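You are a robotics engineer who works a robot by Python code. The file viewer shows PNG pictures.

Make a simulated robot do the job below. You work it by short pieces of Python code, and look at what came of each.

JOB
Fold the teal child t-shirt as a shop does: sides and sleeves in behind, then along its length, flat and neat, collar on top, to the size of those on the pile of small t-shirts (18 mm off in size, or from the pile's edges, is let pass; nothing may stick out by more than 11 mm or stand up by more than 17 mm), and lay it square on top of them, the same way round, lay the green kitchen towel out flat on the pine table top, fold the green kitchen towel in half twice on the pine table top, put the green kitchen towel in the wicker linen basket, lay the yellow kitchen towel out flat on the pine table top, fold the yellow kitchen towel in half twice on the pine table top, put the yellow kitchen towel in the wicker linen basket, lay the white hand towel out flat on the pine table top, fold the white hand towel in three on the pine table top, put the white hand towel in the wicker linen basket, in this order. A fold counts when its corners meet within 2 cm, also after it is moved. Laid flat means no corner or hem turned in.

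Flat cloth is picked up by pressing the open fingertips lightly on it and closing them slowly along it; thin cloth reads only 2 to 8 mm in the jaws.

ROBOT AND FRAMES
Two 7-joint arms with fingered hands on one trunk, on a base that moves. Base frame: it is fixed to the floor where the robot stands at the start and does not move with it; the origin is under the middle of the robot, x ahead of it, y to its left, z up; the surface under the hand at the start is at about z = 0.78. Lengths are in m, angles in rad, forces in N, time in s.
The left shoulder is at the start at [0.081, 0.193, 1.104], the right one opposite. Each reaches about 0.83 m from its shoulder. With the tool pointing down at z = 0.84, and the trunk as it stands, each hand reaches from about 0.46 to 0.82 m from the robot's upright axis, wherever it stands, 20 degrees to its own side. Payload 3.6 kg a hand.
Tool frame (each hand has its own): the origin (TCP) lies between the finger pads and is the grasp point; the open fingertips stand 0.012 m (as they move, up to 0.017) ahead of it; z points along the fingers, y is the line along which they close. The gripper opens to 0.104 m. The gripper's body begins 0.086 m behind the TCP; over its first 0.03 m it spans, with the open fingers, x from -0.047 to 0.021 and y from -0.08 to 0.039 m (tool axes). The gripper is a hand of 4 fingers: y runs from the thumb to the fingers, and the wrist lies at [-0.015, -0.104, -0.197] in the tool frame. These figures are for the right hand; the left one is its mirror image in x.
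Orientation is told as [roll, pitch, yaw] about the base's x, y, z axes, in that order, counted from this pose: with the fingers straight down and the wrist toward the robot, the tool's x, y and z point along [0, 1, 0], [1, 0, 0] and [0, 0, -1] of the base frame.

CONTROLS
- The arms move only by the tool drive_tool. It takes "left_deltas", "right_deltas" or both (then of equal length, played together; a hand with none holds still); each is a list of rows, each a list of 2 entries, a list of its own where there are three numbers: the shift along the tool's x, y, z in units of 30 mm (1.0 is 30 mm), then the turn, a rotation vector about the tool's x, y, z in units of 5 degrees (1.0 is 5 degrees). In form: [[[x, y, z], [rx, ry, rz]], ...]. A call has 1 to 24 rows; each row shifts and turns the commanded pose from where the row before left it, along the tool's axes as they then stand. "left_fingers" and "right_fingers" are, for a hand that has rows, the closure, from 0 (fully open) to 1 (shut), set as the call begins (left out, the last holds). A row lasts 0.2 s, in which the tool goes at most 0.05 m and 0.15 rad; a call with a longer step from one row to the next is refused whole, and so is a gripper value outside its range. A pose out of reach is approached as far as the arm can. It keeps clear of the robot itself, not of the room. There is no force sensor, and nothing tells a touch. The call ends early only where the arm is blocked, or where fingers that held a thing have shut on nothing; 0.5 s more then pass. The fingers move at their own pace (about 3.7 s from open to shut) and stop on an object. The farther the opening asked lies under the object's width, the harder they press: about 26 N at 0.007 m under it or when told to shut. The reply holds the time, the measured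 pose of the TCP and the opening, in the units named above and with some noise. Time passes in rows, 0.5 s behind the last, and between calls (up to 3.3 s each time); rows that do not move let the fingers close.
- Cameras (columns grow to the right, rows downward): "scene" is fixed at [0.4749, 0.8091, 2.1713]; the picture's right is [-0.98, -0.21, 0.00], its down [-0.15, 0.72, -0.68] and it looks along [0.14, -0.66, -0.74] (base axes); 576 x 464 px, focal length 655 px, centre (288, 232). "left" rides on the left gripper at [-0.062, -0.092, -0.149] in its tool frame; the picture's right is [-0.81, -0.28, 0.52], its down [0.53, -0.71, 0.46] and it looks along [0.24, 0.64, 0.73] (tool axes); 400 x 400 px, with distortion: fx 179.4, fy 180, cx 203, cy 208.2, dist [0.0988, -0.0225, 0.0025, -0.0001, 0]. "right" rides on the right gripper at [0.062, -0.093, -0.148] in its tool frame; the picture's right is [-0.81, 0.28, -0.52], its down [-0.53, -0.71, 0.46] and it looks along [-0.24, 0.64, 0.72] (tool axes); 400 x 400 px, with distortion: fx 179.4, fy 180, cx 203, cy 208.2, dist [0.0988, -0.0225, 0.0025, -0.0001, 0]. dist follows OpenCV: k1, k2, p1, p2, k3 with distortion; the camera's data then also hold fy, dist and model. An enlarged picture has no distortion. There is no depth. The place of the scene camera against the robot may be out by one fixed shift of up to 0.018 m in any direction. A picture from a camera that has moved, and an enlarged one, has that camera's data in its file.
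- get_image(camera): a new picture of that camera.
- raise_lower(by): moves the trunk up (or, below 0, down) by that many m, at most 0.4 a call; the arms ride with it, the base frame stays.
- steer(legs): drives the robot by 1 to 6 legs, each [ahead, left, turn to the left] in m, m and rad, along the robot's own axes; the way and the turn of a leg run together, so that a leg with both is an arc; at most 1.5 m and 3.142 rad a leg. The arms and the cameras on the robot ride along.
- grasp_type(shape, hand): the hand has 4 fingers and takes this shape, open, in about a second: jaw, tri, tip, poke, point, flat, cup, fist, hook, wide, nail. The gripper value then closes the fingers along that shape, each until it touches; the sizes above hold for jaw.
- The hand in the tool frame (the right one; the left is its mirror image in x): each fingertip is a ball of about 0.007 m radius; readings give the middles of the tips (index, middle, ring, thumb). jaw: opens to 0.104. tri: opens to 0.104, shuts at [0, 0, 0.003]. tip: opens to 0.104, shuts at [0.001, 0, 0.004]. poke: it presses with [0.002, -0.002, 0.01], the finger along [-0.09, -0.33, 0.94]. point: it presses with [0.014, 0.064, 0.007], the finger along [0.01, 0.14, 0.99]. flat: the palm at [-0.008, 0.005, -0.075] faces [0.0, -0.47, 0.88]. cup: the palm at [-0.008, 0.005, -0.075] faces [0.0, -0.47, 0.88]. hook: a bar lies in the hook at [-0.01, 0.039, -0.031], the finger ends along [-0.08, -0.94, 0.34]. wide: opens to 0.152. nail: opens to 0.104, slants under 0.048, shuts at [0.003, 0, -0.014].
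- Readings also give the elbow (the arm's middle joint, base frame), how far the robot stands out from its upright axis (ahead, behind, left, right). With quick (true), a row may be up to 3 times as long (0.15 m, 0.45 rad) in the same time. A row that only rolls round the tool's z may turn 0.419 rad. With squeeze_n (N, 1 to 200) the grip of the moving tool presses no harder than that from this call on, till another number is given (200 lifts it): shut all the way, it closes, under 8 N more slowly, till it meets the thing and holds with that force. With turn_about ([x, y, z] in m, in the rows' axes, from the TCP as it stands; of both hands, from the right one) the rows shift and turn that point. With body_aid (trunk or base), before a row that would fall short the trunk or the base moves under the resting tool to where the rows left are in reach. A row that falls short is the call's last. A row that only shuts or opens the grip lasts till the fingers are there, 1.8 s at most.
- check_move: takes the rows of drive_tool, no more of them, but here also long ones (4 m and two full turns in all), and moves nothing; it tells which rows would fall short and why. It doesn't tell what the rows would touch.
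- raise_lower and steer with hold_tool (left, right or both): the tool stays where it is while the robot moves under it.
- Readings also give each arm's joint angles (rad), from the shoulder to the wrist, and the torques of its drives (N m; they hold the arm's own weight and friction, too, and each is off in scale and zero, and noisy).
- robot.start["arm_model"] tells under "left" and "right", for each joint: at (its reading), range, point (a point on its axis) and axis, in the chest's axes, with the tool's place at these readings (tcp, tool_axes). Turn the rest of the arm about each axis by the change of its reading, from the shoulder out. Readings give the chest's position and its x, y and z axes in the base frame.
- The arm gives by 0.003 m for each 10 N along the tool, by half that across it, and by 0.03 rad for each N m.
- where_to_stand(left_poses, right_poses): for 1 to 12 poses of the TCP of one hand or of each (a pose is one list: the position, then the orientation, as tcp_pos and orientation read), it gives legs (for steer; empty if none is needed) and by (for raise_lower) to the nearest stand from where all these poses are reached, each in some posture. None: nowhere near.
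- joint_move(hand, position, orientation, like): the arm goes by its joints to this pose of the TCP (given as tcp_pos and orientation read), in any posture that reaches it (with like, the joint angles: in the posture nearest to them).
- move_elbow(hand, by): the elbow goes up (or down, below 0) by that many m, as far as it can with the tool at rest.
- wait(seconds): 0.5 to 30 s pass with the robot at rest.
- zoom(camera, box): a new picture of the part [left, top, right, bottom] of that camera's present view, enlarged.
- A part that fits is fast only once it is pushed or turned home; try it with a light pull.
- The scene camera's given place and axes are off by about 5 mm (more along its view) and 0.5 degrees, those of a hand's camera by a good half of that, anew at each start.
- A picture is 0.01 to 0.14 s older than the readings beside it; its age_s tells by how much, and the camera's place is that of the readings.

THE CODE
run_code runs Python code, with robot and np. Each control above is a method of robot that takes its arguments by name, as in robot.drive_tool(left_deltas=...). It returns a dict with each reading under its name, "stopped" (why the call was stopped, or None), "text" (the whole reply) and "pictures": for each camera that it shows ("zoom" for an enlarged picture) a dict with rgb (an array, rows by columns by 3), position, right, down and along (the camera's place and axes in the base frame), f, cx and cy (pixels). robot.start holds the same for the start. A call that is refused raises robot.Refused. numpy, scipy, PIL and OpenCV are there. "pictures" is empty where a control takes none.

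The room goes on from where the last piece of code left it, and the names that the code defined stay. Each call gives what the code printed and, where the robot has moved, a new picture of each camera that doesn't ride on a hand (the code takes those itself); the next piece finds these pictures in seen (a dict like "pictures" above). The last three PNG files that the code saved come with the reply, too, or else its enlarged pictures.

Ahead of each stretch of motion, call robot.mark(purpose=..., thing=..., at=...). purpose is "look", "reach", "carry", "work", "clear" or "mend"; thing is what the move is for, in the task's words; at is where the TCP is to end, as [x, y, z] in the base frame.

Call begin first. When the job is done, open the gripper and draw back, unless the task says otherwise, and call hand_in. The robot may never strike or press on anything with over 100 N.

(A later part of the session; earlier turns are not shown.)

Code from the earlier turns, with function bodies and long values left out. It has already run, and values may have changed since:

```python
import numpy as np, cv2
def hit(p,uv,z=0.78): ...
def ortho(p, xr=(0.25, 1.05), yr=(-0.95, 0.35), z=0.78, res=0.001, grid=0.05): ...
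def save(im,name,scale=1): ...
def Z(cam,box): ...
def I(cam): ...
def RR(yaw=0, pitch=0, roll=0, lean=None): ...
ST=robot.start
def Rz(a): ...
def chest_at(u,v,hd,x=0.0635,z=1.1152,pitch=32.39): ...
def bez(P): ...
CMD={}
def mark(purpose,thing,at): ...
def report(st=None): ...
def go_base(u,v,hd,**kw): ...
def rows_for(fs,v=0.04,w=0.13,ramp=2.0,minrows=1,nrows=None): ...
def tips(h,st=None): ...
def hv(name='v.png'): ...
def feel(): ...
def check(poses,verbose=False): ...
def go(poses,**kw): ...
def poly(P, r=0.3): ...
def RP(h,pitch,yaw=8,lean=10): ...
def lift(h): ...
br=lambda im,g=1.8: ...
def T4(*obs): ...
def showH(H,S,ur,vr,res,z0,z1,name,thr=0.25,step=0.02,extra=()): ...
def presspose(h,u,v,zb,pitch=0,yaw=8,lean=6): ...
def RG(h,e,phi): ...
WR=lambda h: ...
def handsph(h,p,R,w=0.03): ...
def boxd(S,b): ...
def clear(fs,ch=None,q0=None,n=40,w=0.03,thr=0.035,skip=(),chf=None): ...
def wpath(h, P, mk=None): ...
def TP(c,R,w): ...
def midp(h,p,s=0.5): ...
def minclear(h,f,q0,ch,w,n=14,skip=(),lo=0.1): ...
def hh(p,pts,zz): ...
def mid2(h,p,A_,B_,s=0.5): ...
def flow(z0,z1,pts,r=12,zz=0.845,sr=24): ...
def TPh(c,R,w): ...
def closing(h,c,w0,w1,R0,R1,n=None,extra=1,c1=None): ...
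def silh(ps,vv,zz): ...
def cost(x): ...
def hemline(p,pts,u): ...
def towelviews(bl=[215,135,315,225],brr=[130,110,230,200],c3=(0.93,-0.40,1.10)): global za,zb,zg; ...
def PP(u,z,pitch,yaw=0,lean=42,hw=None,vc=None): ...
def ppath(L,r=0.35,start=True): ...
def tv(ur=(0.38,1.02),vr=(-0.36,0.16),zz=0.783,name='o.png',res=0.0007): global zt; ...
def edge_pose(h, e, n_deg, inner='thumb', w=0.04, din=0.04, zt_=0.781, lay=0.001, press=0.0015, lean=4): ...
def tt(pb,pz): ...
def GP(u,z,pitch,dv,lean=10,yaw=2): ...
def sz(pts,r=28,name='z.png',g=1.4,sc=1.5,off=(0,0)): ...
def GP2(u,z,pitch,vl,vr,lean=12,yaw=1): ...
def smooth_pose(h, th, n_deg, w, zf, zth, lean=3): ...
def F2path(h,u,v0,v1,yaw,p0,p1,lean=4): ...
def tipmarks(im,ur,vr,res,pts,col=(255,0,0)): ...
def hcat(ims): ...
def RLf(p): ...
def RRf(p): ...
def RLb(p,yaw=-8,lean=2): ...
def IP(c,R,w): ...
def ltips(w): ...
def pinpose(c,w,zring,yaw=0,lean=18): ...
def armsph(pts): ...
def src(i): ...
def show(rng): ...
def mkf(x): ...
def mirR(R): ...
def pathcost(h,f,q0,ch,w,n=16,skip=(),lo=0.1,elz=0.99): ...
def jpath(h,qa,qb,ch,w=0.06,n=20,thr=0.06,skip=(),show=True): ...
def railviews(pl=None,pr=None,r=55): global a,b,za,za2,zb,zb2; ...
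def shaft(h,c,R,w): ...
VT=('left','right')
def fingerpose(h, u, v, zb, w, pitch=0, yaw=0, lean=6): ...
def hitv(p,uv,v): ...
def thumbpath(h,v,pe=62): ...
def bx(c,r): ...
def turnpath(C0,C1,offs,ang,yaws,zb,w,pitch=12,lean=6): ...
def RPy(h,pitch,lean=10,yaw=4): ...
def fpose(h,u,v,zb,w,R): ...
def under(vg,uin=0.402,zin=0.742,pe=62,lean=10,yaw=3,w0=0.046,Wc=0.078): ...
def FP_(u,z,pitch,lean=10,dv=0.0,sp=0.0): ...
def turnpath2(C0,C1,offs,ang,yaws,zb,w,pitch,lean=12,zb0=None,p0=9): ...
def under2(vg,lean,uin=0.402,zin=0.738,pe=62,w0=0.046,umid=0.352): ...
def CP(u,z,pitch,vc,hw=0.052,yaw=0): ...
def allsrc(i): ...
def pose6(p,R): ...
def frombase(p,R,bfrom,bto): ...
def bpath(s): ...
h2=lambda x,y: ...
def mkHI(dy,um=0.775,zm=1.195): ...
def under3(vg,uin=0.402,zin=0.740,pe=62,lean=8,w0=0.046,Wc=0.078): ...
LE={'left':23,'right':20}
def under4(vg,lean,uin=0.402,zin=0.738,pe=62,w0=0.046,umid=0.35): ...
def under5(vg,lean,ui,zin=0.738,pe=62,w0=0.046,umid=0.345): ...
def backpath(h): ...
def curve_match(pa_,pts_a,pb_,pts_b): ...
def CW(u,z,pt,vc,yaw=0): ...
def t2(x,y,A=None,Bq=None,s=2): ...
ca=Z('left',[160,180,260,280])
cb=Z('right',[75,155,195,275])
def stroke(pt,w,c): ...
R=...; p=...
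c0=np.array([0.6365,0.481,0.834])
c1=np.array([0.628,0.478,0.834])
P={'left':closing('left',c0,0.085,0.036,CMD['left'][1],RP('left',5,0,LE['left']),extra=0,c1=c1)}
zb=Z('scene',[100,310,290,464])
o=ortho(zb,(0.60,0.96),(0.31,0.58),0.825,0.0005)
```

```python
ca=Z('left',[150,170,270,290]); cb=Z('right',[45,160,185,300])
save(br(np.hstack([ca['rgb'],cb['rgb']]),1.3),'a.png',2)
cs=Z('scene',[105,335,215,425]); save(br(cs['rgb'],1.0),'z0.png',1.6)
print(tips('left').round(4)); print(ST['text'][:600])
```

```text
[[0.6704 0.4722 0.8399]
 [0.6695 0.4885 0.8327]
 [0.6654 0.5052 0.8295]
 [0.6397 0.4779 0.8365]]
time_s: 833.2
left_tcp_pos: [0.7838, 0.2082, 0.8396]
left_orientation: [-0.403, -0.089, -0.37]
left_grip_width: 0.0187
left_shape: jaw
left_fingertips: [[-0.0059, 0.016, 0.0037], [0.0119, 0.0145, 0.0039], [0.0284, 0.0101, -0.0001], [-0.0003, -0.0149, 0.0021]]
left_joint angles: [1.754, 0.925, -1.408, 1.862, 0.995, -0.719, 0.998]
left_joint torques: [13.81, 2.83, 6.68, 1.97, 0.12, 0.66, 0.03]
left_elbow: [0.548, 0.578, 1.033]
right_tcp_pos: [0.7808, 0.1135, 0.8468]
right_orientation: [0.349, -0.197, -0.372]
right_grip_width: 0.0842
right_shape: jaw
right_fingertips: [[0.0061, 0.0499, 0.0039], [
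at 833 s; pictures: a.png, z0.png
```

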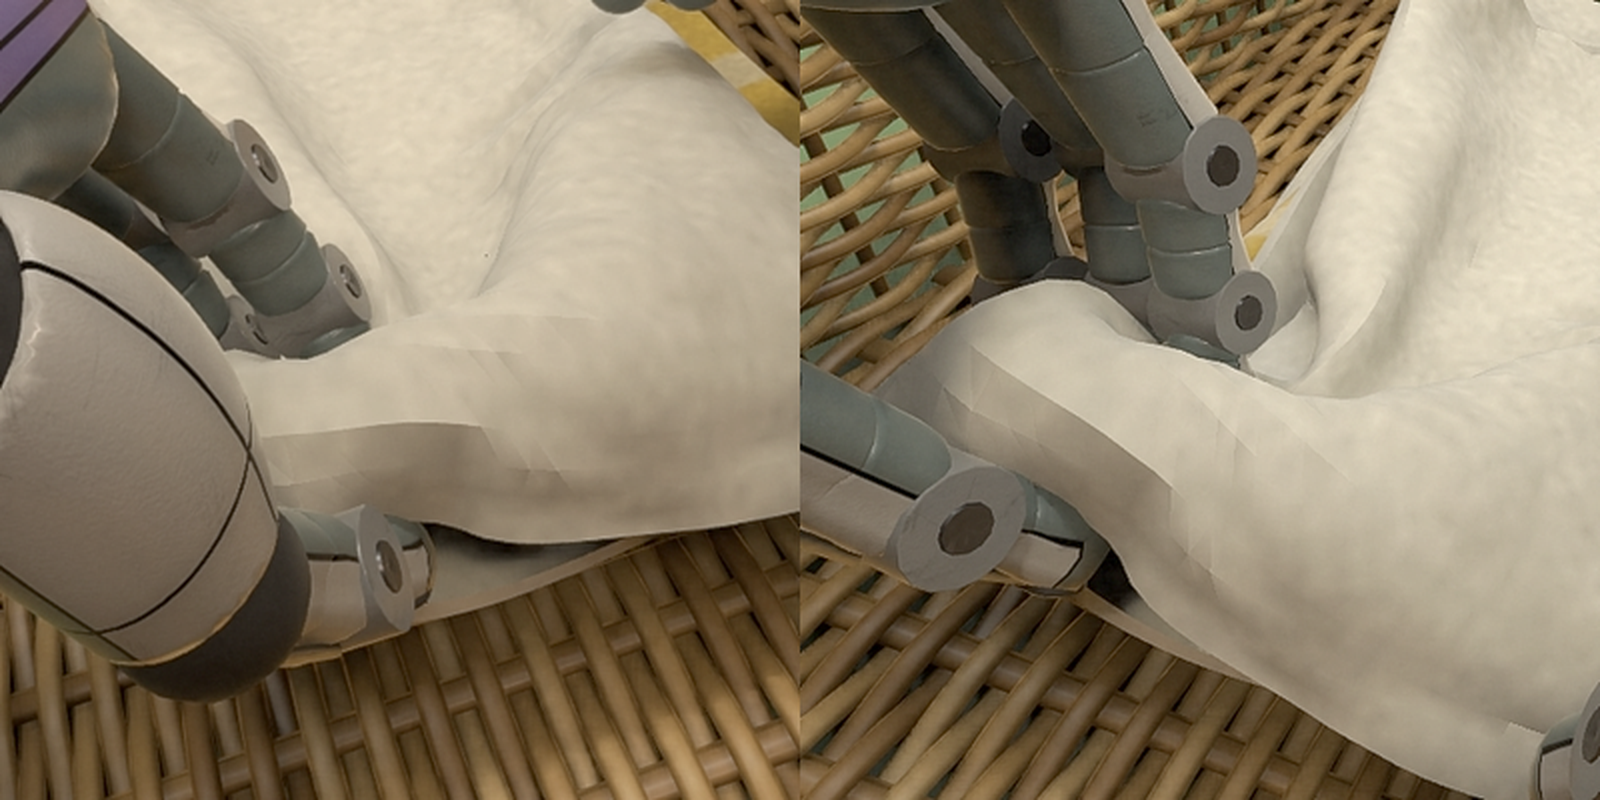

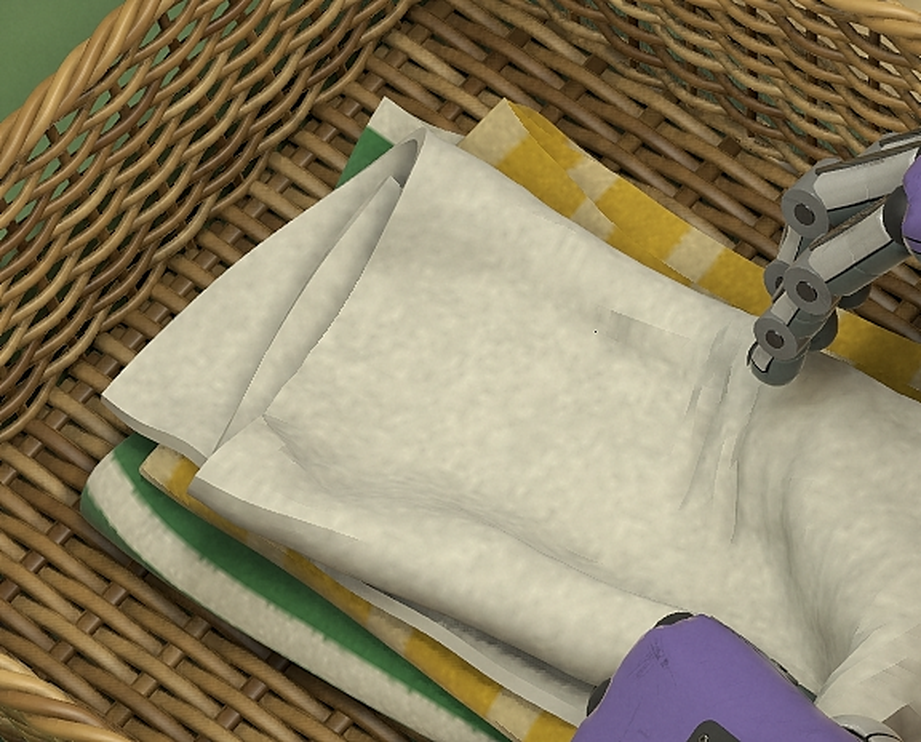

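```python
fs={'left':poly([CMD['left'],(CMD['left'][0]+[0.012,0,0.004],CMD['left'][1]),(CMD['left'][0]+[0.046,0,0.005],RP('left',8,0,LE['left']))],0.4)}
mark('mend','white hand towel',(0.70,0.479,0.844))
st=go(rows_for(fs,v=0.007,w=0.05)); feel()
zb=Z('scene',[100,310,290,464]); o=ortho(zb,(0.60,0.96),(0.31,0.58),0.825,0.0005); save(br(o,1.1),'o.png',1.3); a,b=hv()
```

```text
l [0.6991 0.4789 0.8447] d [-0.4 -0.3  0.7] ang 0.2 w 0.0105 q [ 1.77  0.83 -1.39  1.7   1.04 -0.67  0.9 ] el [0.33 0.72 1.03]
r [0.6859 0.3898 0.8469] d [0.6 0.1 0.5] ang 0.3 w 0.0842 q [ 1.9   0.52 -1.64  1.91  0.42 -1.26  1.9 ] el [0.53 0.02 1.04]
base [0.112 0.266] 11.9 chest [0.177 0.279 1.118] t 835.3
l tips [[-7.1, 12.1, 3.4], [10.9, 12.5, 4.0], [27.1, 5.6, -0.1], [0.6, -14.8, 3.7]] tq [15.42, 1.84, 7.03, 1.97, 0.0, 0.71, 0.14] tipz [0.839  0.8315 0.828  0.8321]
r tips [[6.1, 49.9, 3.9], [-11.0, 49.3, 3.8], [-27.8, 49.8, 0.7], [-0.4, -50.3, 4.0]] tq [12.58, 0.2, 5.37, 2.24, -0.76, 0.13, 0.09] tipz [0.8481 0.8424 0.8397 0.8262]
at 835 s; pictures: scene, o.png, v.png
```

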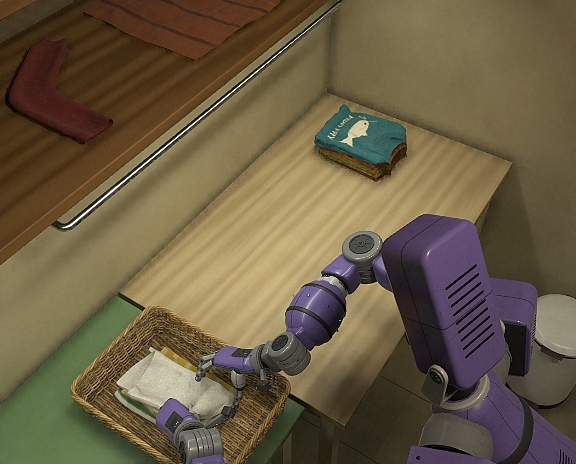

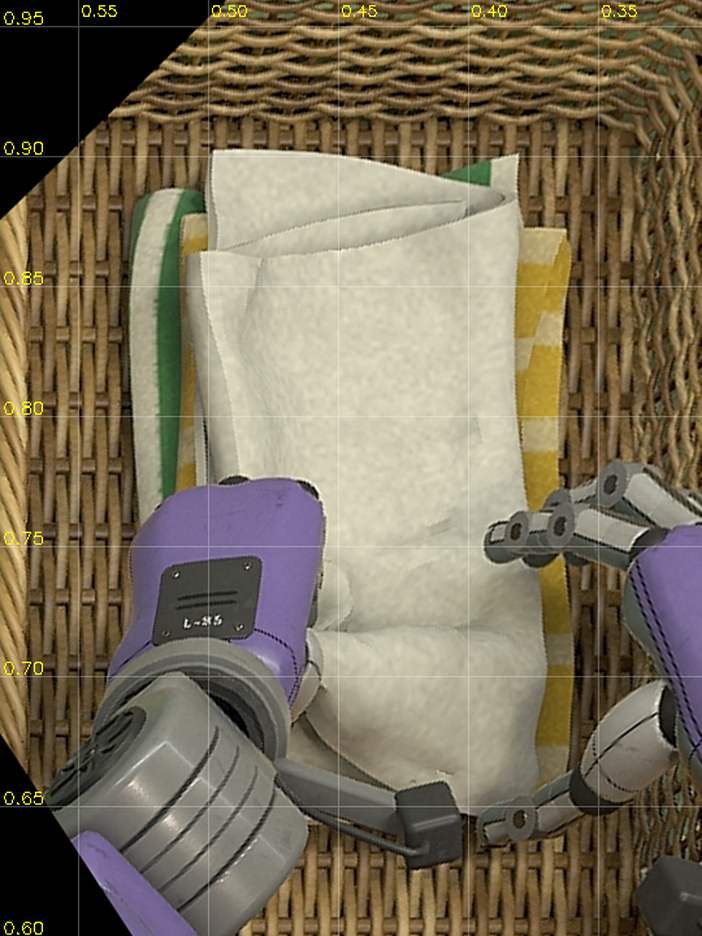

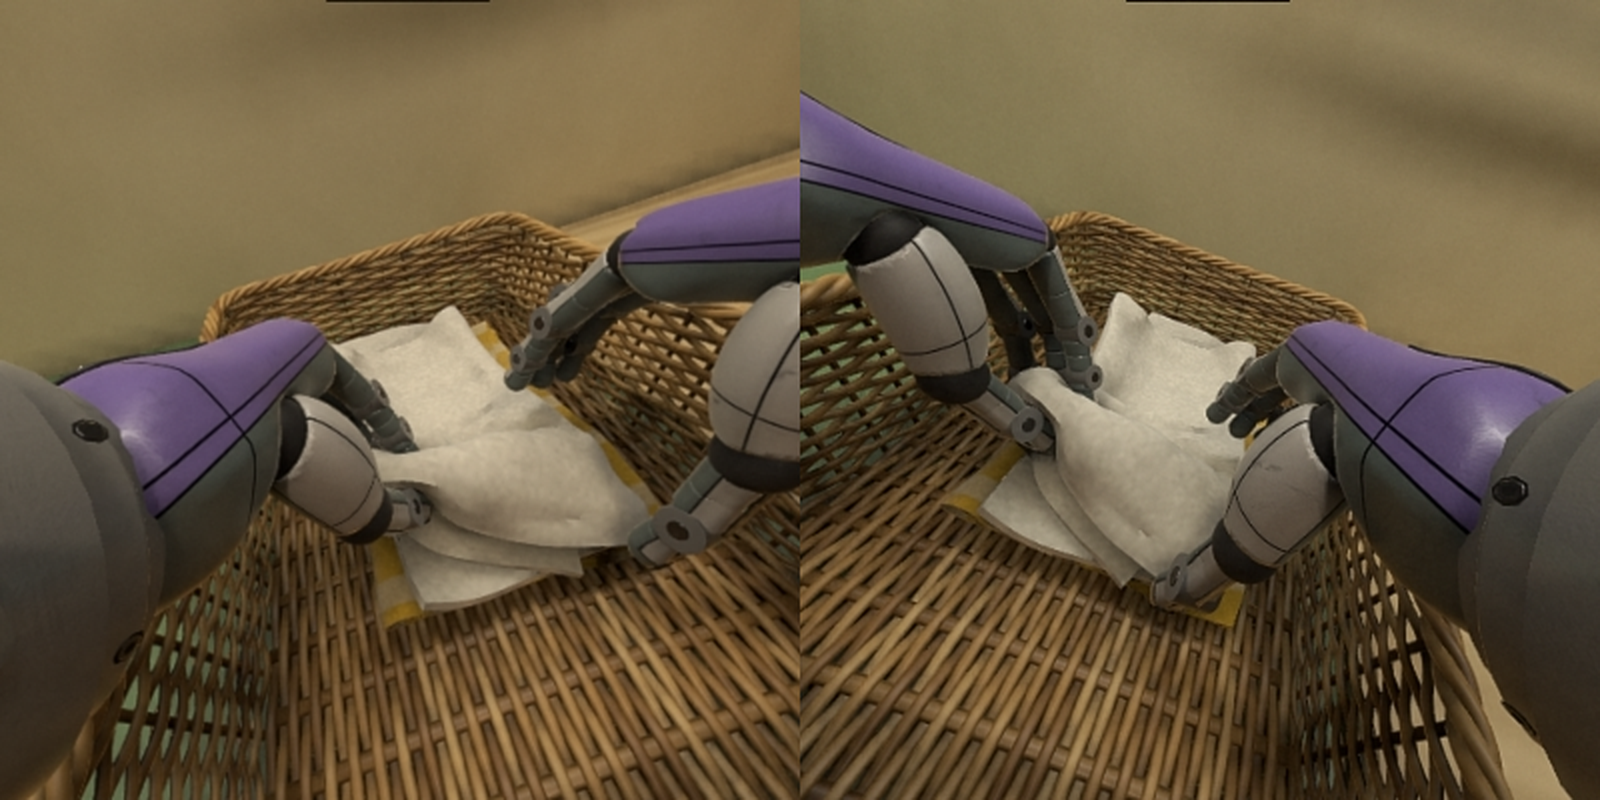

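```python
ca=Z('left',[180,190,340,330]); cb=Z('right',[60,170,230,330])
save(br(np.hstack([ca['rgb'],cb['rgb']]),1.3),'a.png',2)
print('inner near-right',T4((a,(291,287.5)),(b,(160,292))))
print('flap near-left',T4((a,(212.5,303)),(b,(91,254))))
print('yellow near-left',T4((a,(194,313)),(b,(72,252))))
print('far fold top',T4((a,(224,154)),(b,(221,171))))
cs=Z('scene',[150,360,260,450]); save(br(cs['rgb'],1.0),'z0.png',1.6)
```

```text
inner near-right (array([0.6448, 0.4155, 0.8129]), [[-0.0, -0.0], [-0.0, 0.0]])
flap near-left (array([0.6508, 0.4873, 0.8237]), [[-0.0, -0.3], [-0.2, 0.2]])
yellow near-left (array([0.6506, 0.5058, 0.8174]), [[0.0, 0.3], [0.2, -0.2]])
far fold top (array([0.8515, 0.4001, 0.85  ]), [[0.0, 0.2], [0.1, -0.2]])
at 835 s; pictures: a.png, z0.png
```

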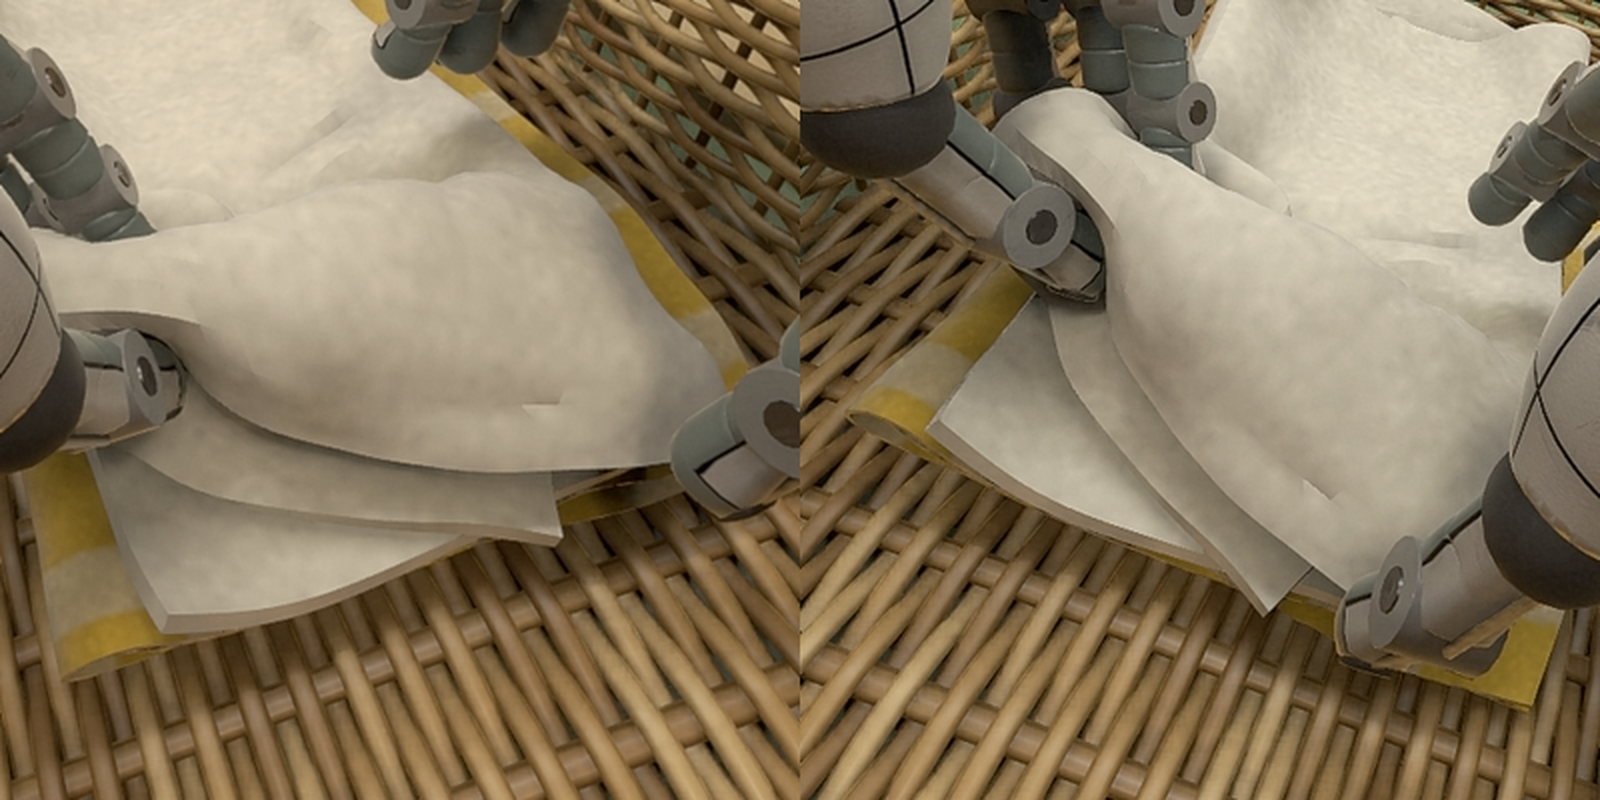

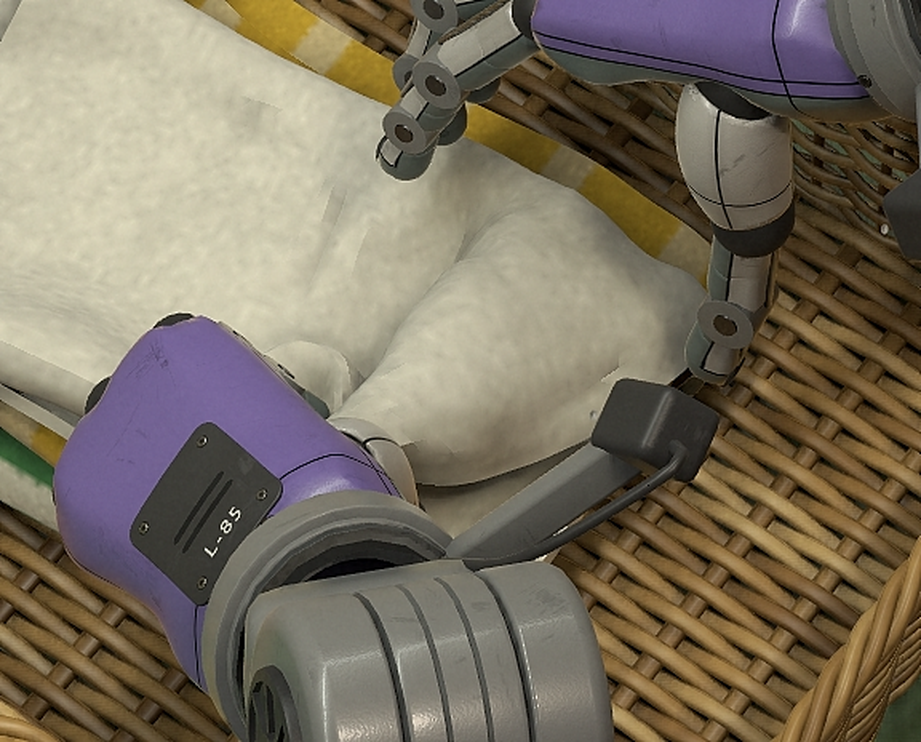

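```python
cb=Z('right',[135,135,215,215]); cs=Z('scene',[110,365,160,410]); ca=Z('left',[160,140,250,230])
save(br(np.hstack([ca['rgb'],cb['rgb']]),1.0),'a.png',2); save(br(cs['rgb'],1.0),'z0.png',1.6)
```

```text
at 835 s; pictures: a.png, z0.png
```

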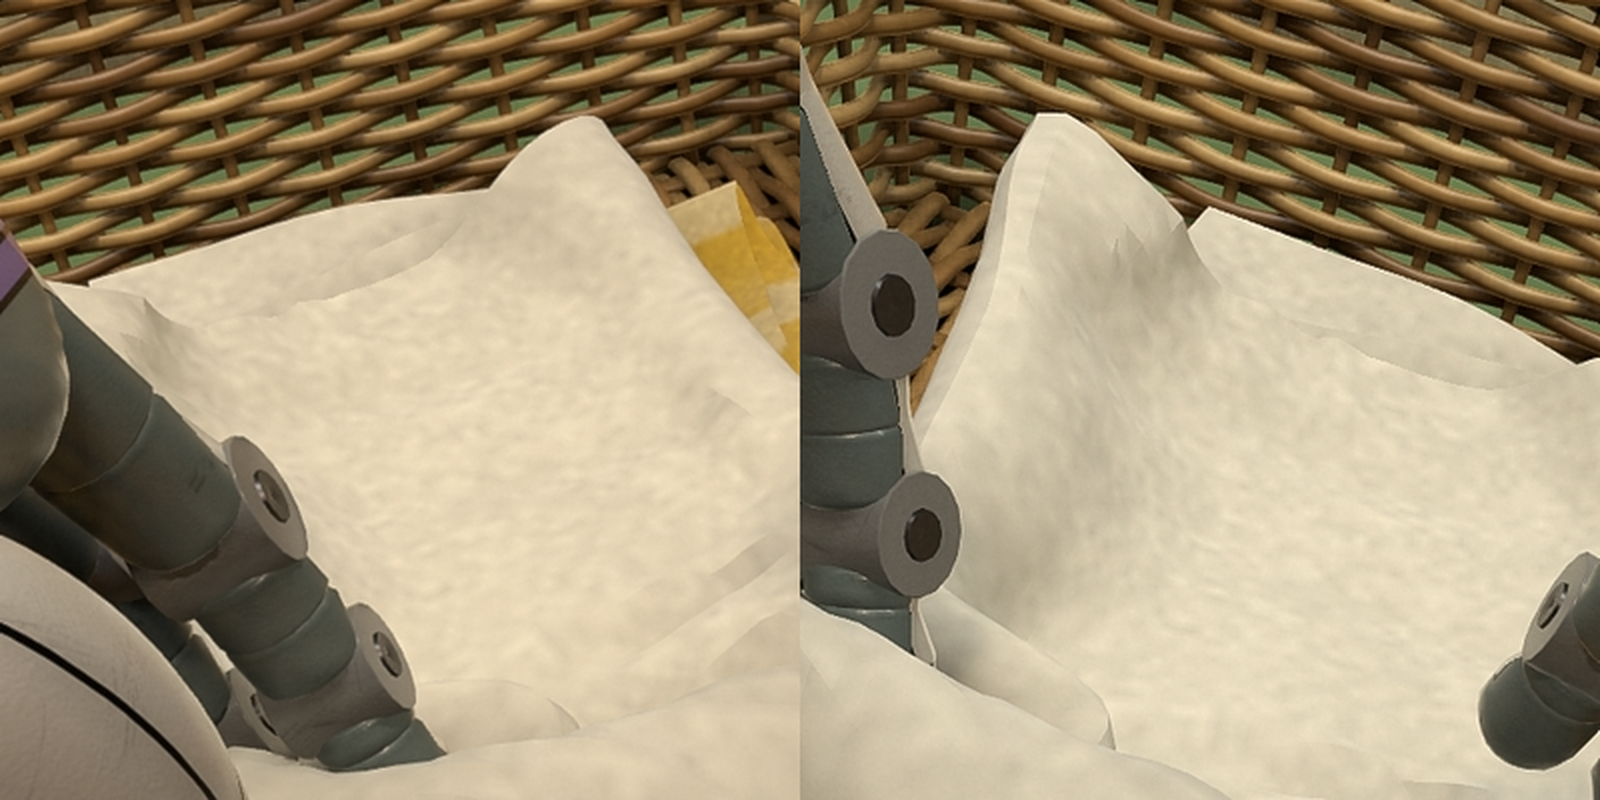

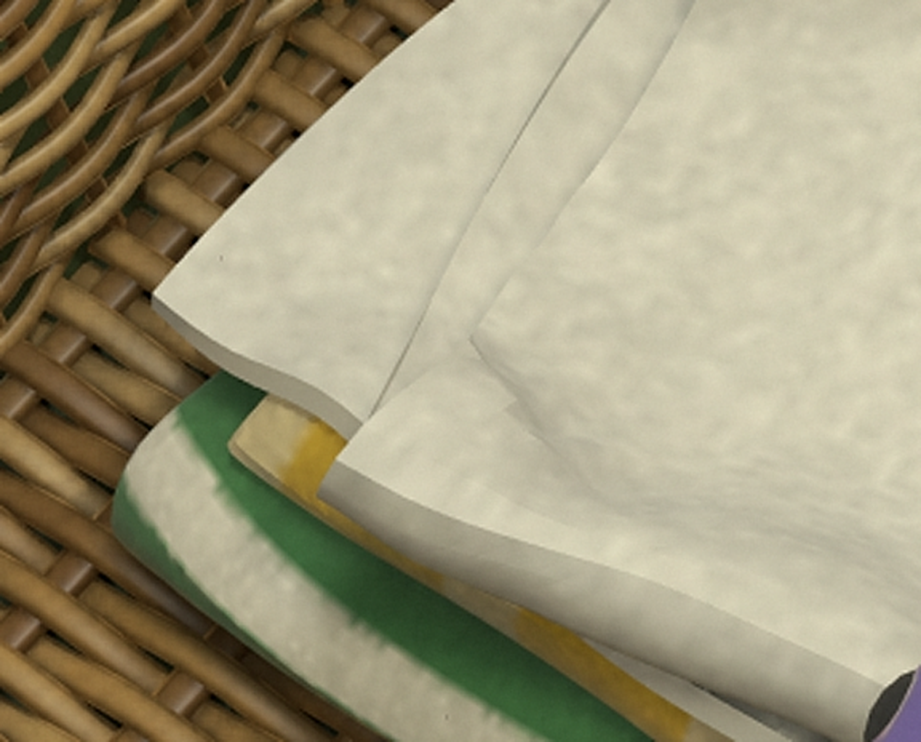

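```python
print('nose far',T4((cb,((1038-800)/2,114/2)),(cs,(336/1.6,460/1.6))))
print('flap far',T4((cb,((1210-800)/2,208/2)),(cs,(153/1.6,293/1.6)),(ca,(90/2,279/2))),T4((cb,((1210-800)/2,208/2)),(ca,(90/2,279/2))))
print('dent',T4((ca,(145/2,297/2)),(cs,(472/1.6,337/1.6))),T4((ca,(145/2,297/2)),(cb,((1170-800)/2,205/2))))
print('fold far top',T4((ca,(590/2,116/2)),(b,(221,171))))
print('yellow far right',T4((ca,(736/2,182/2)),(cs,(0,0))) if 0 else '')
def RX(yaw,pitch,roll=0): return RR(yaw,pitch,roll)
for yaw,pitch,roll in [(90,15,0),(70,15,0),(60,20,0),(80,25,0),(45,15,0)]:
    R=RX(yaw,pitch,roll)
    fs={'right':poly([CMD['right'],(np.array([0.74,0.39,0.92]),RP('right',11,15,20)),(np.array([0.83,0.48,0.90]),R),(np.array([0.83,0.495,0.845]),R),(np.array([0.885,0.495,0.845]),R)],0.35),'left':bez([CMD['left'],CMD['left']])}
    print(yaw,pitch); clear(fs,w=0.04,thr=0.035,skip=('green',))
```

```text
nose far (array([0.8475, 0.5127, 0.8547]), [[0.3, -0.1], [-0.0, 0.6]])
flap far (array([0.9046, 0.4963, 0.8207]), [[1.4, 0.7], [1.2, -0.6], [-1.9, 0.3]]) (array([0.8984, 0.4952, 0.8239]), [[0.0, -0.1], [0.0, 0.1]])
dent (array([0.8514, 0.4846, 0.8424]), [[-0.1, 0.1], [0.1, -0.2]]) (array([0.8345, 0.4841, 0.8528]), [[-0.3, -2.2], [-1.1, 2.1]])
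fold far top (array([0.8379, 0.4001, 0.857 ]), [[0.2, 2.1], [0.2, -0.4]])
yellow far right 
90 15
right err 0.127 margin -0.25 (0.48, 4) q [ 1.92 -0.17 -0.89  0.05  1.74 -1.14 -1.45] el [0.52 0.19 1.03] | bskR 0.021@0.00#7, bskF 0.012@1.00#5
left err 0.0 margin 0.82 (0.0, 4) q [ 1.77  0.83 -1.39  1.7   1.03 -0.67  0.9 ] el [0.33 0.72 1.03] | 
  arms apart 0.029@0.00 #12 #12
70 15
right err 0.092 margin -0.23 (0.55, 4) q [ 1.9  -0.19 -0.96  0.07  1.72 -0.87 -1.17] el [0.52 0.2  1.03] | bskR 0.021@0.00#7, bskF 0.005@1.00#5
left err 0.0 margin 0.82 (0.0, 4) q [ 1.77  0.83 -1.39  1.7   1.03 -0.67  0.9 ] el [0.33 0.72 1.03] | 
  arms apart 0.029@0.00 #12 #12
60 20
right err 0.065 margin -0.22 (0.85, 4) q [ 1.88 -0.2  -0.96  0.08  1.75 -0.68 -1.08] el [0.52 0.2  1.02] | bskR 0.021@0.00#7, bskF 0.005@1.00#5
left err 0.0 margin 0.82 (0.0, 4) q [ 1.77  0.83 -1.39  1.7   1.03 -0.67  0.9 ] el [0.33 0.72 1.03] | 
  arms apart 0.029@0.00 #12 #12
80 25
right err 0.1 margin 0.01 (0.5, 4) q [ 1.77 -0.07 -0.72  0.35  1.65 -0.96 -1.3 ] el [0.51 0.22 1.05] | bskR 0.021@0.00#7, bskF 0.010@1.00#5
left err 0.0 margin 0.82 (0.0, 4) q [ 1.77  0.83 -1.39  1.7   1.03 -0.67  0.9 ] el [0.33 0.72 1.03] | 
  arms apart 0.029@0.00 #12 #12
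45 15
right err 0.05 margin -0.19 (0.9, 4) q [ 1.92 -0.21 -1.44  0.12  1.8  -0.55 -0.51] el [0.52 0.2  1.04] | bskR 0.021@0.00#7, bskF 0.001@1.00#5
left err 0.0 margin 0.82 (0.0, 4) q [ 1.77  0.83 -1.39  1.7   1.03 -0.67  0.9 ] el [0.33 0.72 1.03] | 
  arms apart 0.025@0.88 #6 #12
at 835 s; pictures: none, as the robot has not moved
```

```python
s=I('scene')
zl=Z('scene',[240,370,400,464]); save(br(zl['rgb'],1.5),'z0.png',1.4)
print('bench corner',hit(s,(305,408),0.78).round(3),'table corner',hit(s,(345,426),0.781).round(3))
print(ST['stands out'])
R=RR(90,0,0)
def rpath(R): return poly([CMD['right'],(np.array([0.72,0.39,0.93]),RP('right',11,15,20)),(np.array([0.82,0.47,0.91]),R),(np.array([0.828,0.497,0.842]),R),(np.array([0.883,0.492,0.845]),R),(np.array([0.883,0.385,0.925]),R)],0.35)
b0=np.array([0.112,0.266,11.9])
for bb in [(0.18,0.45,15),(0.19,0.48,25),(0.20,0.52,20),(0.21,0.55,10),(0.21,0.55,25)]:
    print('--',bb)
    hold={h:bez([CMD[h],CMD[h]]) for h in VT}
    q=clear(hold,w=0.04,thr=0.02,n=12,chf=lambda s_:chest_at(*(b0+(np.array(bb)-b0)*s_)))
    for yaw,pt in ((90,0),(75,0)):
        clear({'right':rpath(RR(yaw,pt,0)),'left':hold['left']},ch=chest_at(*bb),q0=q,w=0.04,thr=0.03,n=30)
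```

```text
bench corner [[0.518 0.294 0.78 ]] table corner [[0.418 0.282 0.781]]
[0.67, 0.28, 0.47, 0.38]
-- (0.18, 0.45, 15)
left err 0 margin 0.57 (1.0, 4) q [ 1.69  0.43 -1.4   1.94  0.53 -1.08  1.43] el [0.44 0.83 0.98] | 
right err 0 margin 0.07 (1.0, 4) q [ 1.85  1.28 -1.7   2.44  0.3  -1.09  1.87] el [0.49 0.03 1.07] | 
  arms apart 0.029@0.33 #12 #12
right err 0.0 margin 0.07 (0.0, 4) q [ 2.15  0.55 -1.5   0.6   2.13 -1.43 -1.3 ] el [0.61 0.22 1.11] | bskR 0.021@0.00#7, bskF 0.017@0.90#2
left err 0.0 margin 0.57 (0.0, 4) q [ 1.69  0.43 -1.4   1.94  0.53 -1.08  1.43] el [0.44 0.83 0.98] | 
  arms apart 0.029@0.00 #12 #12
right err 0.0 margin 0.07 (0.0, 4) q [ 2.14  0.71 -1.51  0.92  2.03 -1.2  -0.92] el [0.6  0.18 1.11] | bskR 0.021@0.00#7, bskF 0.010@0.83#5
left err 0.0 margin 0.57 (0.0, 4) q [ 1.69  0.43 -1.4   1.94  0.53 -1.08  1.43] el [0.44 0.83 0.98] | 
  arms apart 0.029@0.00 #12 #12
-- (0.19, 0.48, 25)
left err 0 margin 0.54 (1.0, 2) q [ 1.7   0.14 -1.46  1.8   0.53 -1.08  1.39] el [0.43 0.82 0.98] | 
right err 0.016 margin 0.02 (0.83, 4) q [ 1.51  1.69 -1.48  2.49  0.2  -0.85  1.94] el [0.47 0.05 1.11] | 
  arms apart 0.029@0.33 #12 #12
right err 0.016 margin 0.02 (0.0, 4) q [ 1.78  0.92 -0.77  0.98  1.69 -1.61 -1.13] el [0.63 0.21 1.05] | bskR 0.021@0.00#7, bskF 0.017@0.90#2
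left err 0.0 margin 0.54 (0.0, 2) q [ 1.7   0.14 -1.46  1.8   0.53 -1.08  1.39] el [0.43 0.82 0.98] | 
  arms apart 0.029@0.00 #12 #12
right err 0.016 margin 0.02 (0.0, 4) q [ 1.69  1.01 -0.74  1.19  1.65 -1.44 -0.81] el [0.61 0.18 1.05] | bskR 0.021@0.00#7, bskF 0.010@0.83#5
left err 0.0 margin 0.54 (0.0, 2) q [ 1.7   0.14 -1.46  1.8   0.53 -1.08  1.39] el [0.43 0.82 0.98] | 
  arms apart 0.029@0.00 #12 #12
-- (0.2, 0.52, 20)
left err 0 margin 0.54 (1.0, 2) q [ 1.68  0.14 -1.46  1.85  0.45 -1.18  1.5 ] el [0.47 0.84 0.97] | 
right err 0.009 margin 0.02 (0.83, 4) q [ 1.67  1.72 -1.62  2.49  0.23 -0.77  1.84] el [0.43 0.07 1.11] | 
  arms apart 0.029@0.33 #12 #12
right err 0.009 margin 0.02 (0.0, 4) q [ 1.91  0.9  -1.01  0.92  1.83 -1.57 -1.21] el [0.62 0.22 1.07] | bskR 0.021@0.00#7, bskF 0.017@0.90#2
left err 0.0 margin 0.54 (0.0, 2) q [ 1.68  0.14 -1.46  1.85  0.45 -1.18  1.5 ] el [0.47 0.84 0.97] | 
  arms apart 0.029@0.00 #12 #12
right err 0.009 margin 0.02 (0.0, 4) q [ 1.84  1.01 -0.98  1.14  1.78 -1.39 -0.89] el [0.6  0.19 1.06] | bskR 0.021@0.00#7, bskF 0.010@0.83#5
left err 0.0 margin 0.54 (0.0, 2) q [ 1.68  0.14 -1.46  1.85  0.45 -1.18  1.5 ] el [0.47 0.84 0.97] | 
  arms apart 0.029@0.00 #12 #12
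-- (0.21, 0.55, 10)
left err 0 margin 0.51 (0.75, 4) q [ 1.65  0.26 -1.43  1.98  0.38 -1.31  1.61] el [0.52 0.85 0.96] | 
right err 0 margin 0.05 (1.0, 4) q [ 1.85  1.56 -1.73  2.46  0.33 -0.78  1.7 ] el [0.41 0.07 1.09] | 
  arms apart 0.029@0.33 #12 #12
right err 0.0 margin 0.05 (0.0, 4) q [ 2.12  0.67 -1.44  0.71  2.1  -1.51 -1.36] el [0.61 0.25 1.1 ] | bskR 0.021@0.00#7, bskF 0.017@0.90#2
left err 0.0 margin 0.54 (0.0, 4) q [ 1.65  0.26 -1.43  1.98  0.38 -1.31  1.61] el [0.52 0.85 0.96] | 
  arms apart 0.029@0.00 #12 #12
right err 0.0 margin 0.05 (0.0, 4) q [ 2.1   0.81 -1.43  0.99  2.03 -1.29 -1.02] el [0.59 0.21 1.1 ] | bskR 0.021@0.00#7, bskF 0.010@0.83#5
left err 0.0 margin 0.54 (0.0, 4) q [ 1.65  0.26 -1.43  1.98  0.38 -1.31  1.61] el [0.52 0.85 0.96] | 
  arms apart 0.029@0.00 #12 #12
-- (0.21, 0.55, 25)
left err 0 margin 0.36 (1.0, 2) q [ 1.67 -0.04 -1.5   1.76  0.44 -1.19  1.5 ] el [0.47 0.84 0.97] | 
right err 0.014 margin 0.02 (0.75, 4) q [ 1.55  1.98 -1.64  2.49  0.05 -0.55  2.  ] el [0.41 0.1  1.16] | 
  arms apart 0.029@0.33 #12 #12
right err 0.012 margin 0.02 (0.0, 4) q [-0.31  2.4  -0.08  1.04  0.27  1.21  1.26] el [0.63 0.3  1.23] | bskR 0.021@0.00#7, bskF 0.017@0.90#2
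left err 0.0 margin 0.36 (0.0, 2) q [ 1.67 -0.04 -1.5   1.76  0.44 -1.19  1.5 ] el [0.47 0.84 0.97] | 
  arms apart 0.029@0.00 #12 #12
right err 0.012 margin 0.02 (0.0, 4) q [-0.18  2.43 -0.22  1.24  0.38  0.98  1.37] el [0.61 0.3  1.26] | bskR 0.021@0.00#7, bskF 0.010@0.83#5
left err 0.0 margin 0.36 (0.0, 2) q [ 1.67 -0.04 -1.5   1.76  0.44 -1.19  1.5 ] el [0.47 0.84 0.97] | 
  arms apart 0.029@0.00 #12 #12
at 835 s; pictures: z0.png
```

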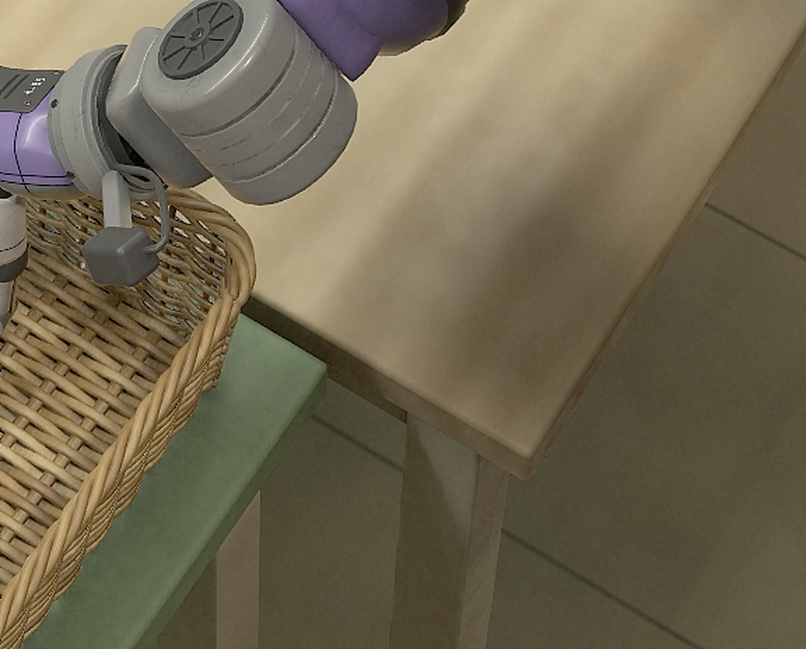

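```python
b0=np.array([0.112,0.266,11.9]); b1=np.array([0.187,0.45,15.0])
def ride(p,R,ba,bb):
    Rr=Rz(bb[2]-ba[2]); return np.array([bb[0],bb[1],0])+Rr@(np.array(p)-np.array([ba[0],ba[1],0])),Rr@R
RF=RR(86,3,0)
pw,Rw=ride((0.83,0.485,0.935),RF,b1,b0); print(pw)
fR=poly([CMD['right'],(CMD['right'][0]+[-0.006,0,0.03],CMD['right'][1]),(CMD['right'][0]+[0.0,0,0.095],RP('right',9,15,16)),(pw,Rw)],0.4)
holdL=bez([CMD['left'],CMD['left']])
q=clear({'right':fR,'left':holdL},w=0.07,thr=0.035)
q2=clear({'right':lambda s_:ride(pw,Rw,b0,b0+(b1-b0)*s_),'left':holdL},q0=q,w=0.06,thr=0.035,chf=lambda s_:chest_at(*(b0+(b1-b0)*s_)))
P=rows_for({'right':fR},v=0.025,w=0.12); print(len(P['right']),check(P))
```

```text
[0.75595184 0.26617611 0.935     ]
right err 0.0 margin 0.56 (0.32, 4) q [ 2.1   0.67 -1.45  1.21  1.99 -1.14 -0.79] el [ 0.52 -0.02  1.1 ] | bskR 0.021@0.00#7
left err 0.0 margin 0.82 (0.0, 4) q [ 1.77  0.83 -1.39  1.7   1.03 -0.67  0.9 ] el [0.33 0.72 1.03] | 
  arms apart 0.029@0.00 #12 #12
right err 0 margin 0.86 (1.0, 6) q [ 2.11  0.67 -1.44  1.19  1.99 -1.15 -0.8 ] el [0.61 0.19 1.1 ] | 
left err 0 margin 0.54 (1.0, 4) q [ 1.68  0.44 -1.4   1.97  0.52 -1.1   1.44] el [0.44 0.83 0.98] | 
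  arms apart 0.070@0.75 #4 #0
16 True
at 835 s; pictures: scene
```

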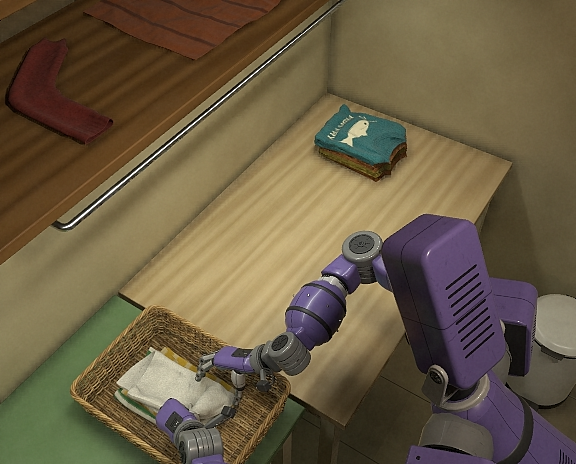

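```python
report()
mark('mend','white hand towel',(0.83,0.495,0.842))
st=go(P,rw=0.066); feel()
zb=Z('scene',[100,310,290,464]); o=ortho(zb,(0.60,0.96),(0.31,0.58),0.825,0.0005); save(br(o,1.1),'o.png',1.3); a,b=hv()
```

```text
l [0.6991 0.4789 0.8447] d [-0.4 -0.3  0.7] ang 0.2 w 0.0105 q [ 1.77  0.83 -1.39  1.7   1.04 -0.67  0.9 ] el [0.33 0.72 1.03]
r [0.6859 0.3898 0.8469] d [0.6 0.1 0.5] ang 0.3 w 0.0842 q [ 1.9   0.52 -1.64  1.91  0.42 -1.26  1.9 ] el [0.53 0.02 1.04]
base [0.112 0.266] 11.9 chest [0.177 0.279 1.118] t 835.3
l [0.699  0.4789 0.8447] d [-0.5 -0.3  0.7] ang 0.2 w 0.0086 q [ 1.77  0.83 -1.39  1.7   1.04 -0.68  0.9 ] el [0.33 0.72 1.03]
r [0.756  0.2662 0.9351] d [0.  0.  0.1] ang 0.4 w 0.0667 q [ 2.09  0.67 -1.42  1.21  1.98 -1.15 -0.79] el [ 0.52 -0.02  1.1 ]
base [0.112 0.266] 11.9 chest [0.177 0.279 1.117] t 838.9
l tips [[-6.0, 12.1, 5.3], [10.9, 10.2, 4.2], [27.3, 4.2, -0.3], [0.1, -13.8, 3.5]] tq [15.06, 2.01, 6.91, 1.64, 0.12, 0.8, 0.06] tipz [0.8368 0.831  0.8279 0.8326]
r tips [[5.7, 40.2, 4.1], [-11.1, 41.2, 3.8], [-27.1, 40.3, 1.5], [-0.6, -41.4, 2.7]] tq [14.73, -0.22, 5.04, 1.05, 0.42, 0.54, 0.16] tipz [0.9262 0.9267 0.929  0.9231]
at 839 s; pictures: scene, o.png, v.png
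```

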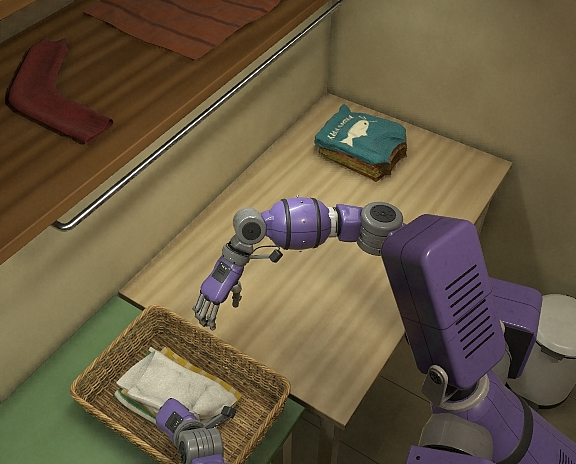

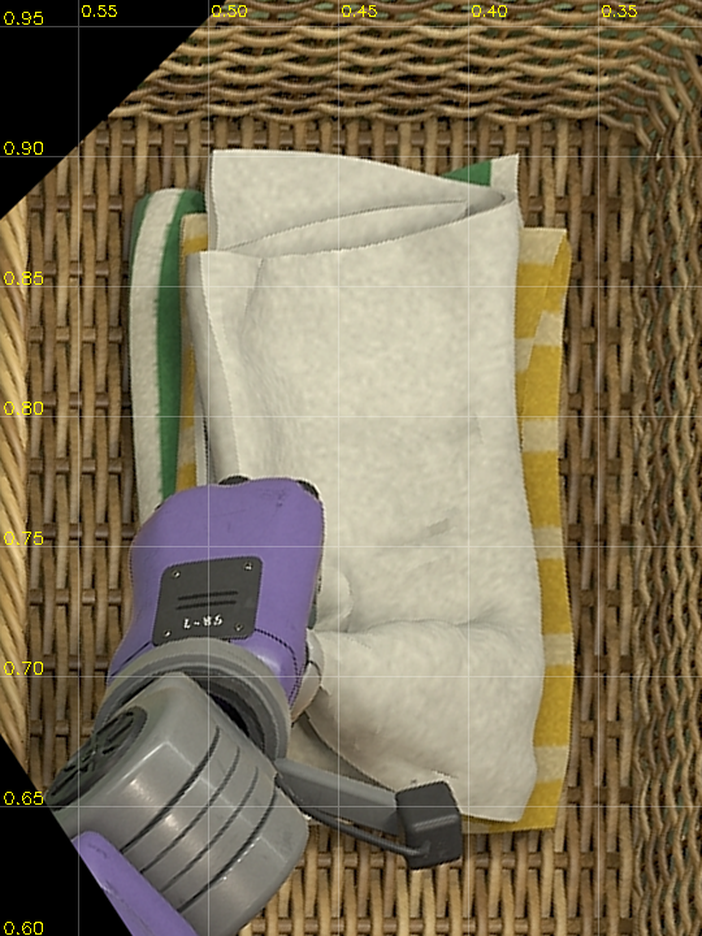

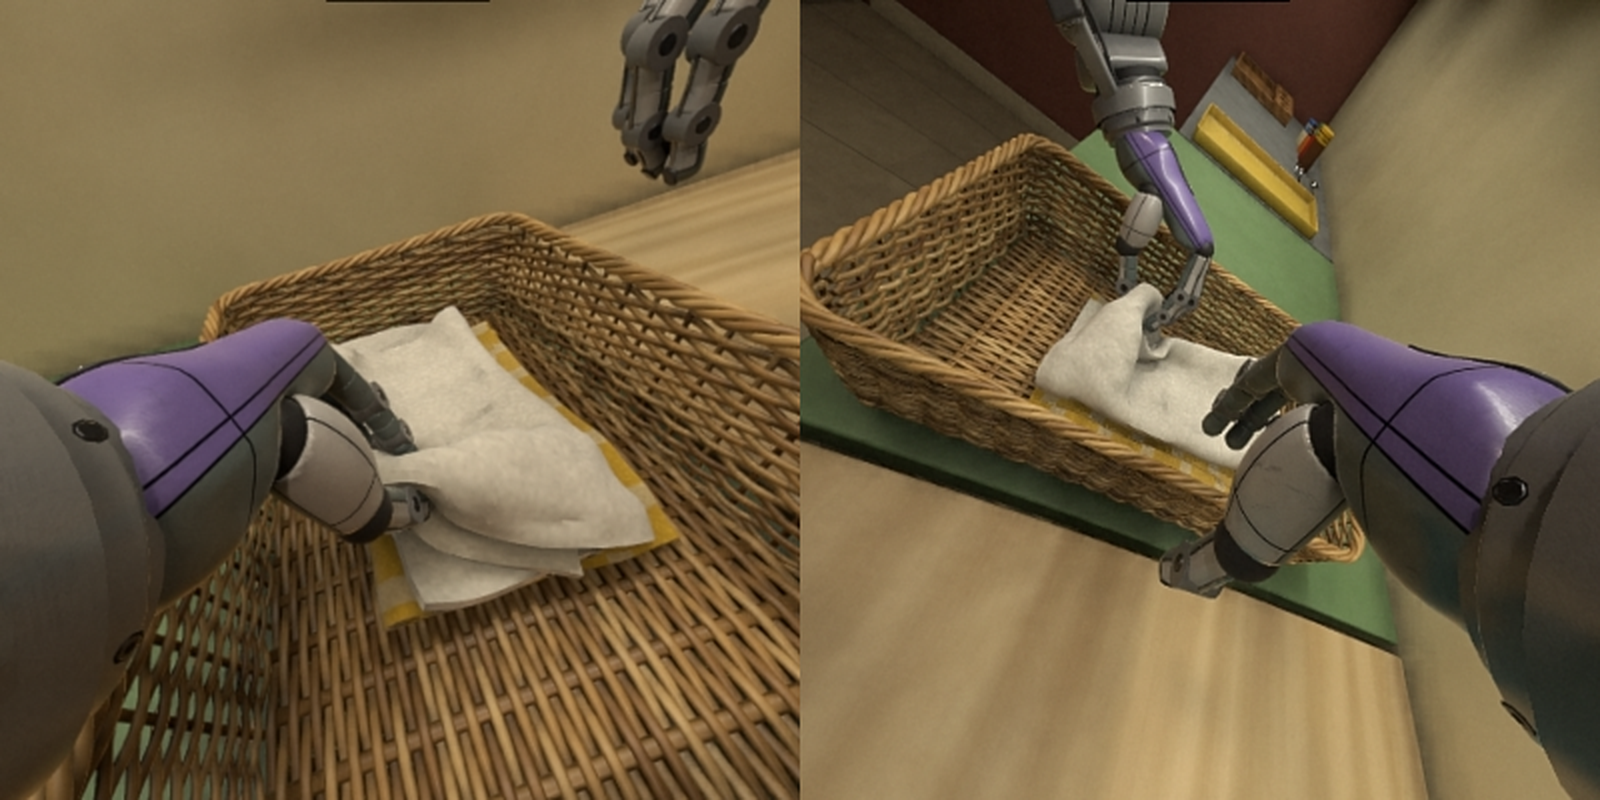

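```python
L0=CMD['left']
st=go_base(*b1,hold_tool='left'); print(st.get('stopped')); feel()
print('left drift',(CMD['left'][0]-L0[0]).round(4))
zb=Z('scene',[100,310,290,464]); save(br(zb['rgb'],1.1),'z0.png',1.5); a,b=hv()
```

```text
l [0.696  0.4759 0.8448] d [0. 0. 0.] ang 0.0 w 0.0086 q [ 1.67  0.44 -1.4   1.98  0.51 -1.11  1.45] el [0.44 0.83 0.98]
r [0.8261 0.4815 0.9351] d [0. 0. 0.] ang 0.0 w 0.0667 q [ 2.09  0.67 -1.43  1.21  1.97 -1.14 -0.79] el [0.61 0.18 1.1 ]
base [0.185 0.448] 14.8 chest [0.247 0.464 1.118] t 843.5
None
l tips [[-6.0, 12.1, 5.3], [10.9, 10.2, 4.2], [27.3, 4.2, -0.3], [0.1, -13.8, 3.5]] tq [14.19, -0.87, 6.2, 2.77, -0.29, 0.51, 0.07] tipz [0.8369 0.8312 0.8281 0.8327]
r tips [[5.7, 40.2, 4.1], [-11.1, 41.2, 3.8], [-27.1, 40.3, 1.5], [-0.6, -41.4, 2.7]] tq [14.13, 0.54, 5.25, 1.6, 0.48, 0.49, 0.1] tipz [0.9261 0.9266 0.9289 0.9232]
left drift [-0.0035 -0.0033  0.0008]
at 844 s; pictures: scene, z0.png, v.png
```

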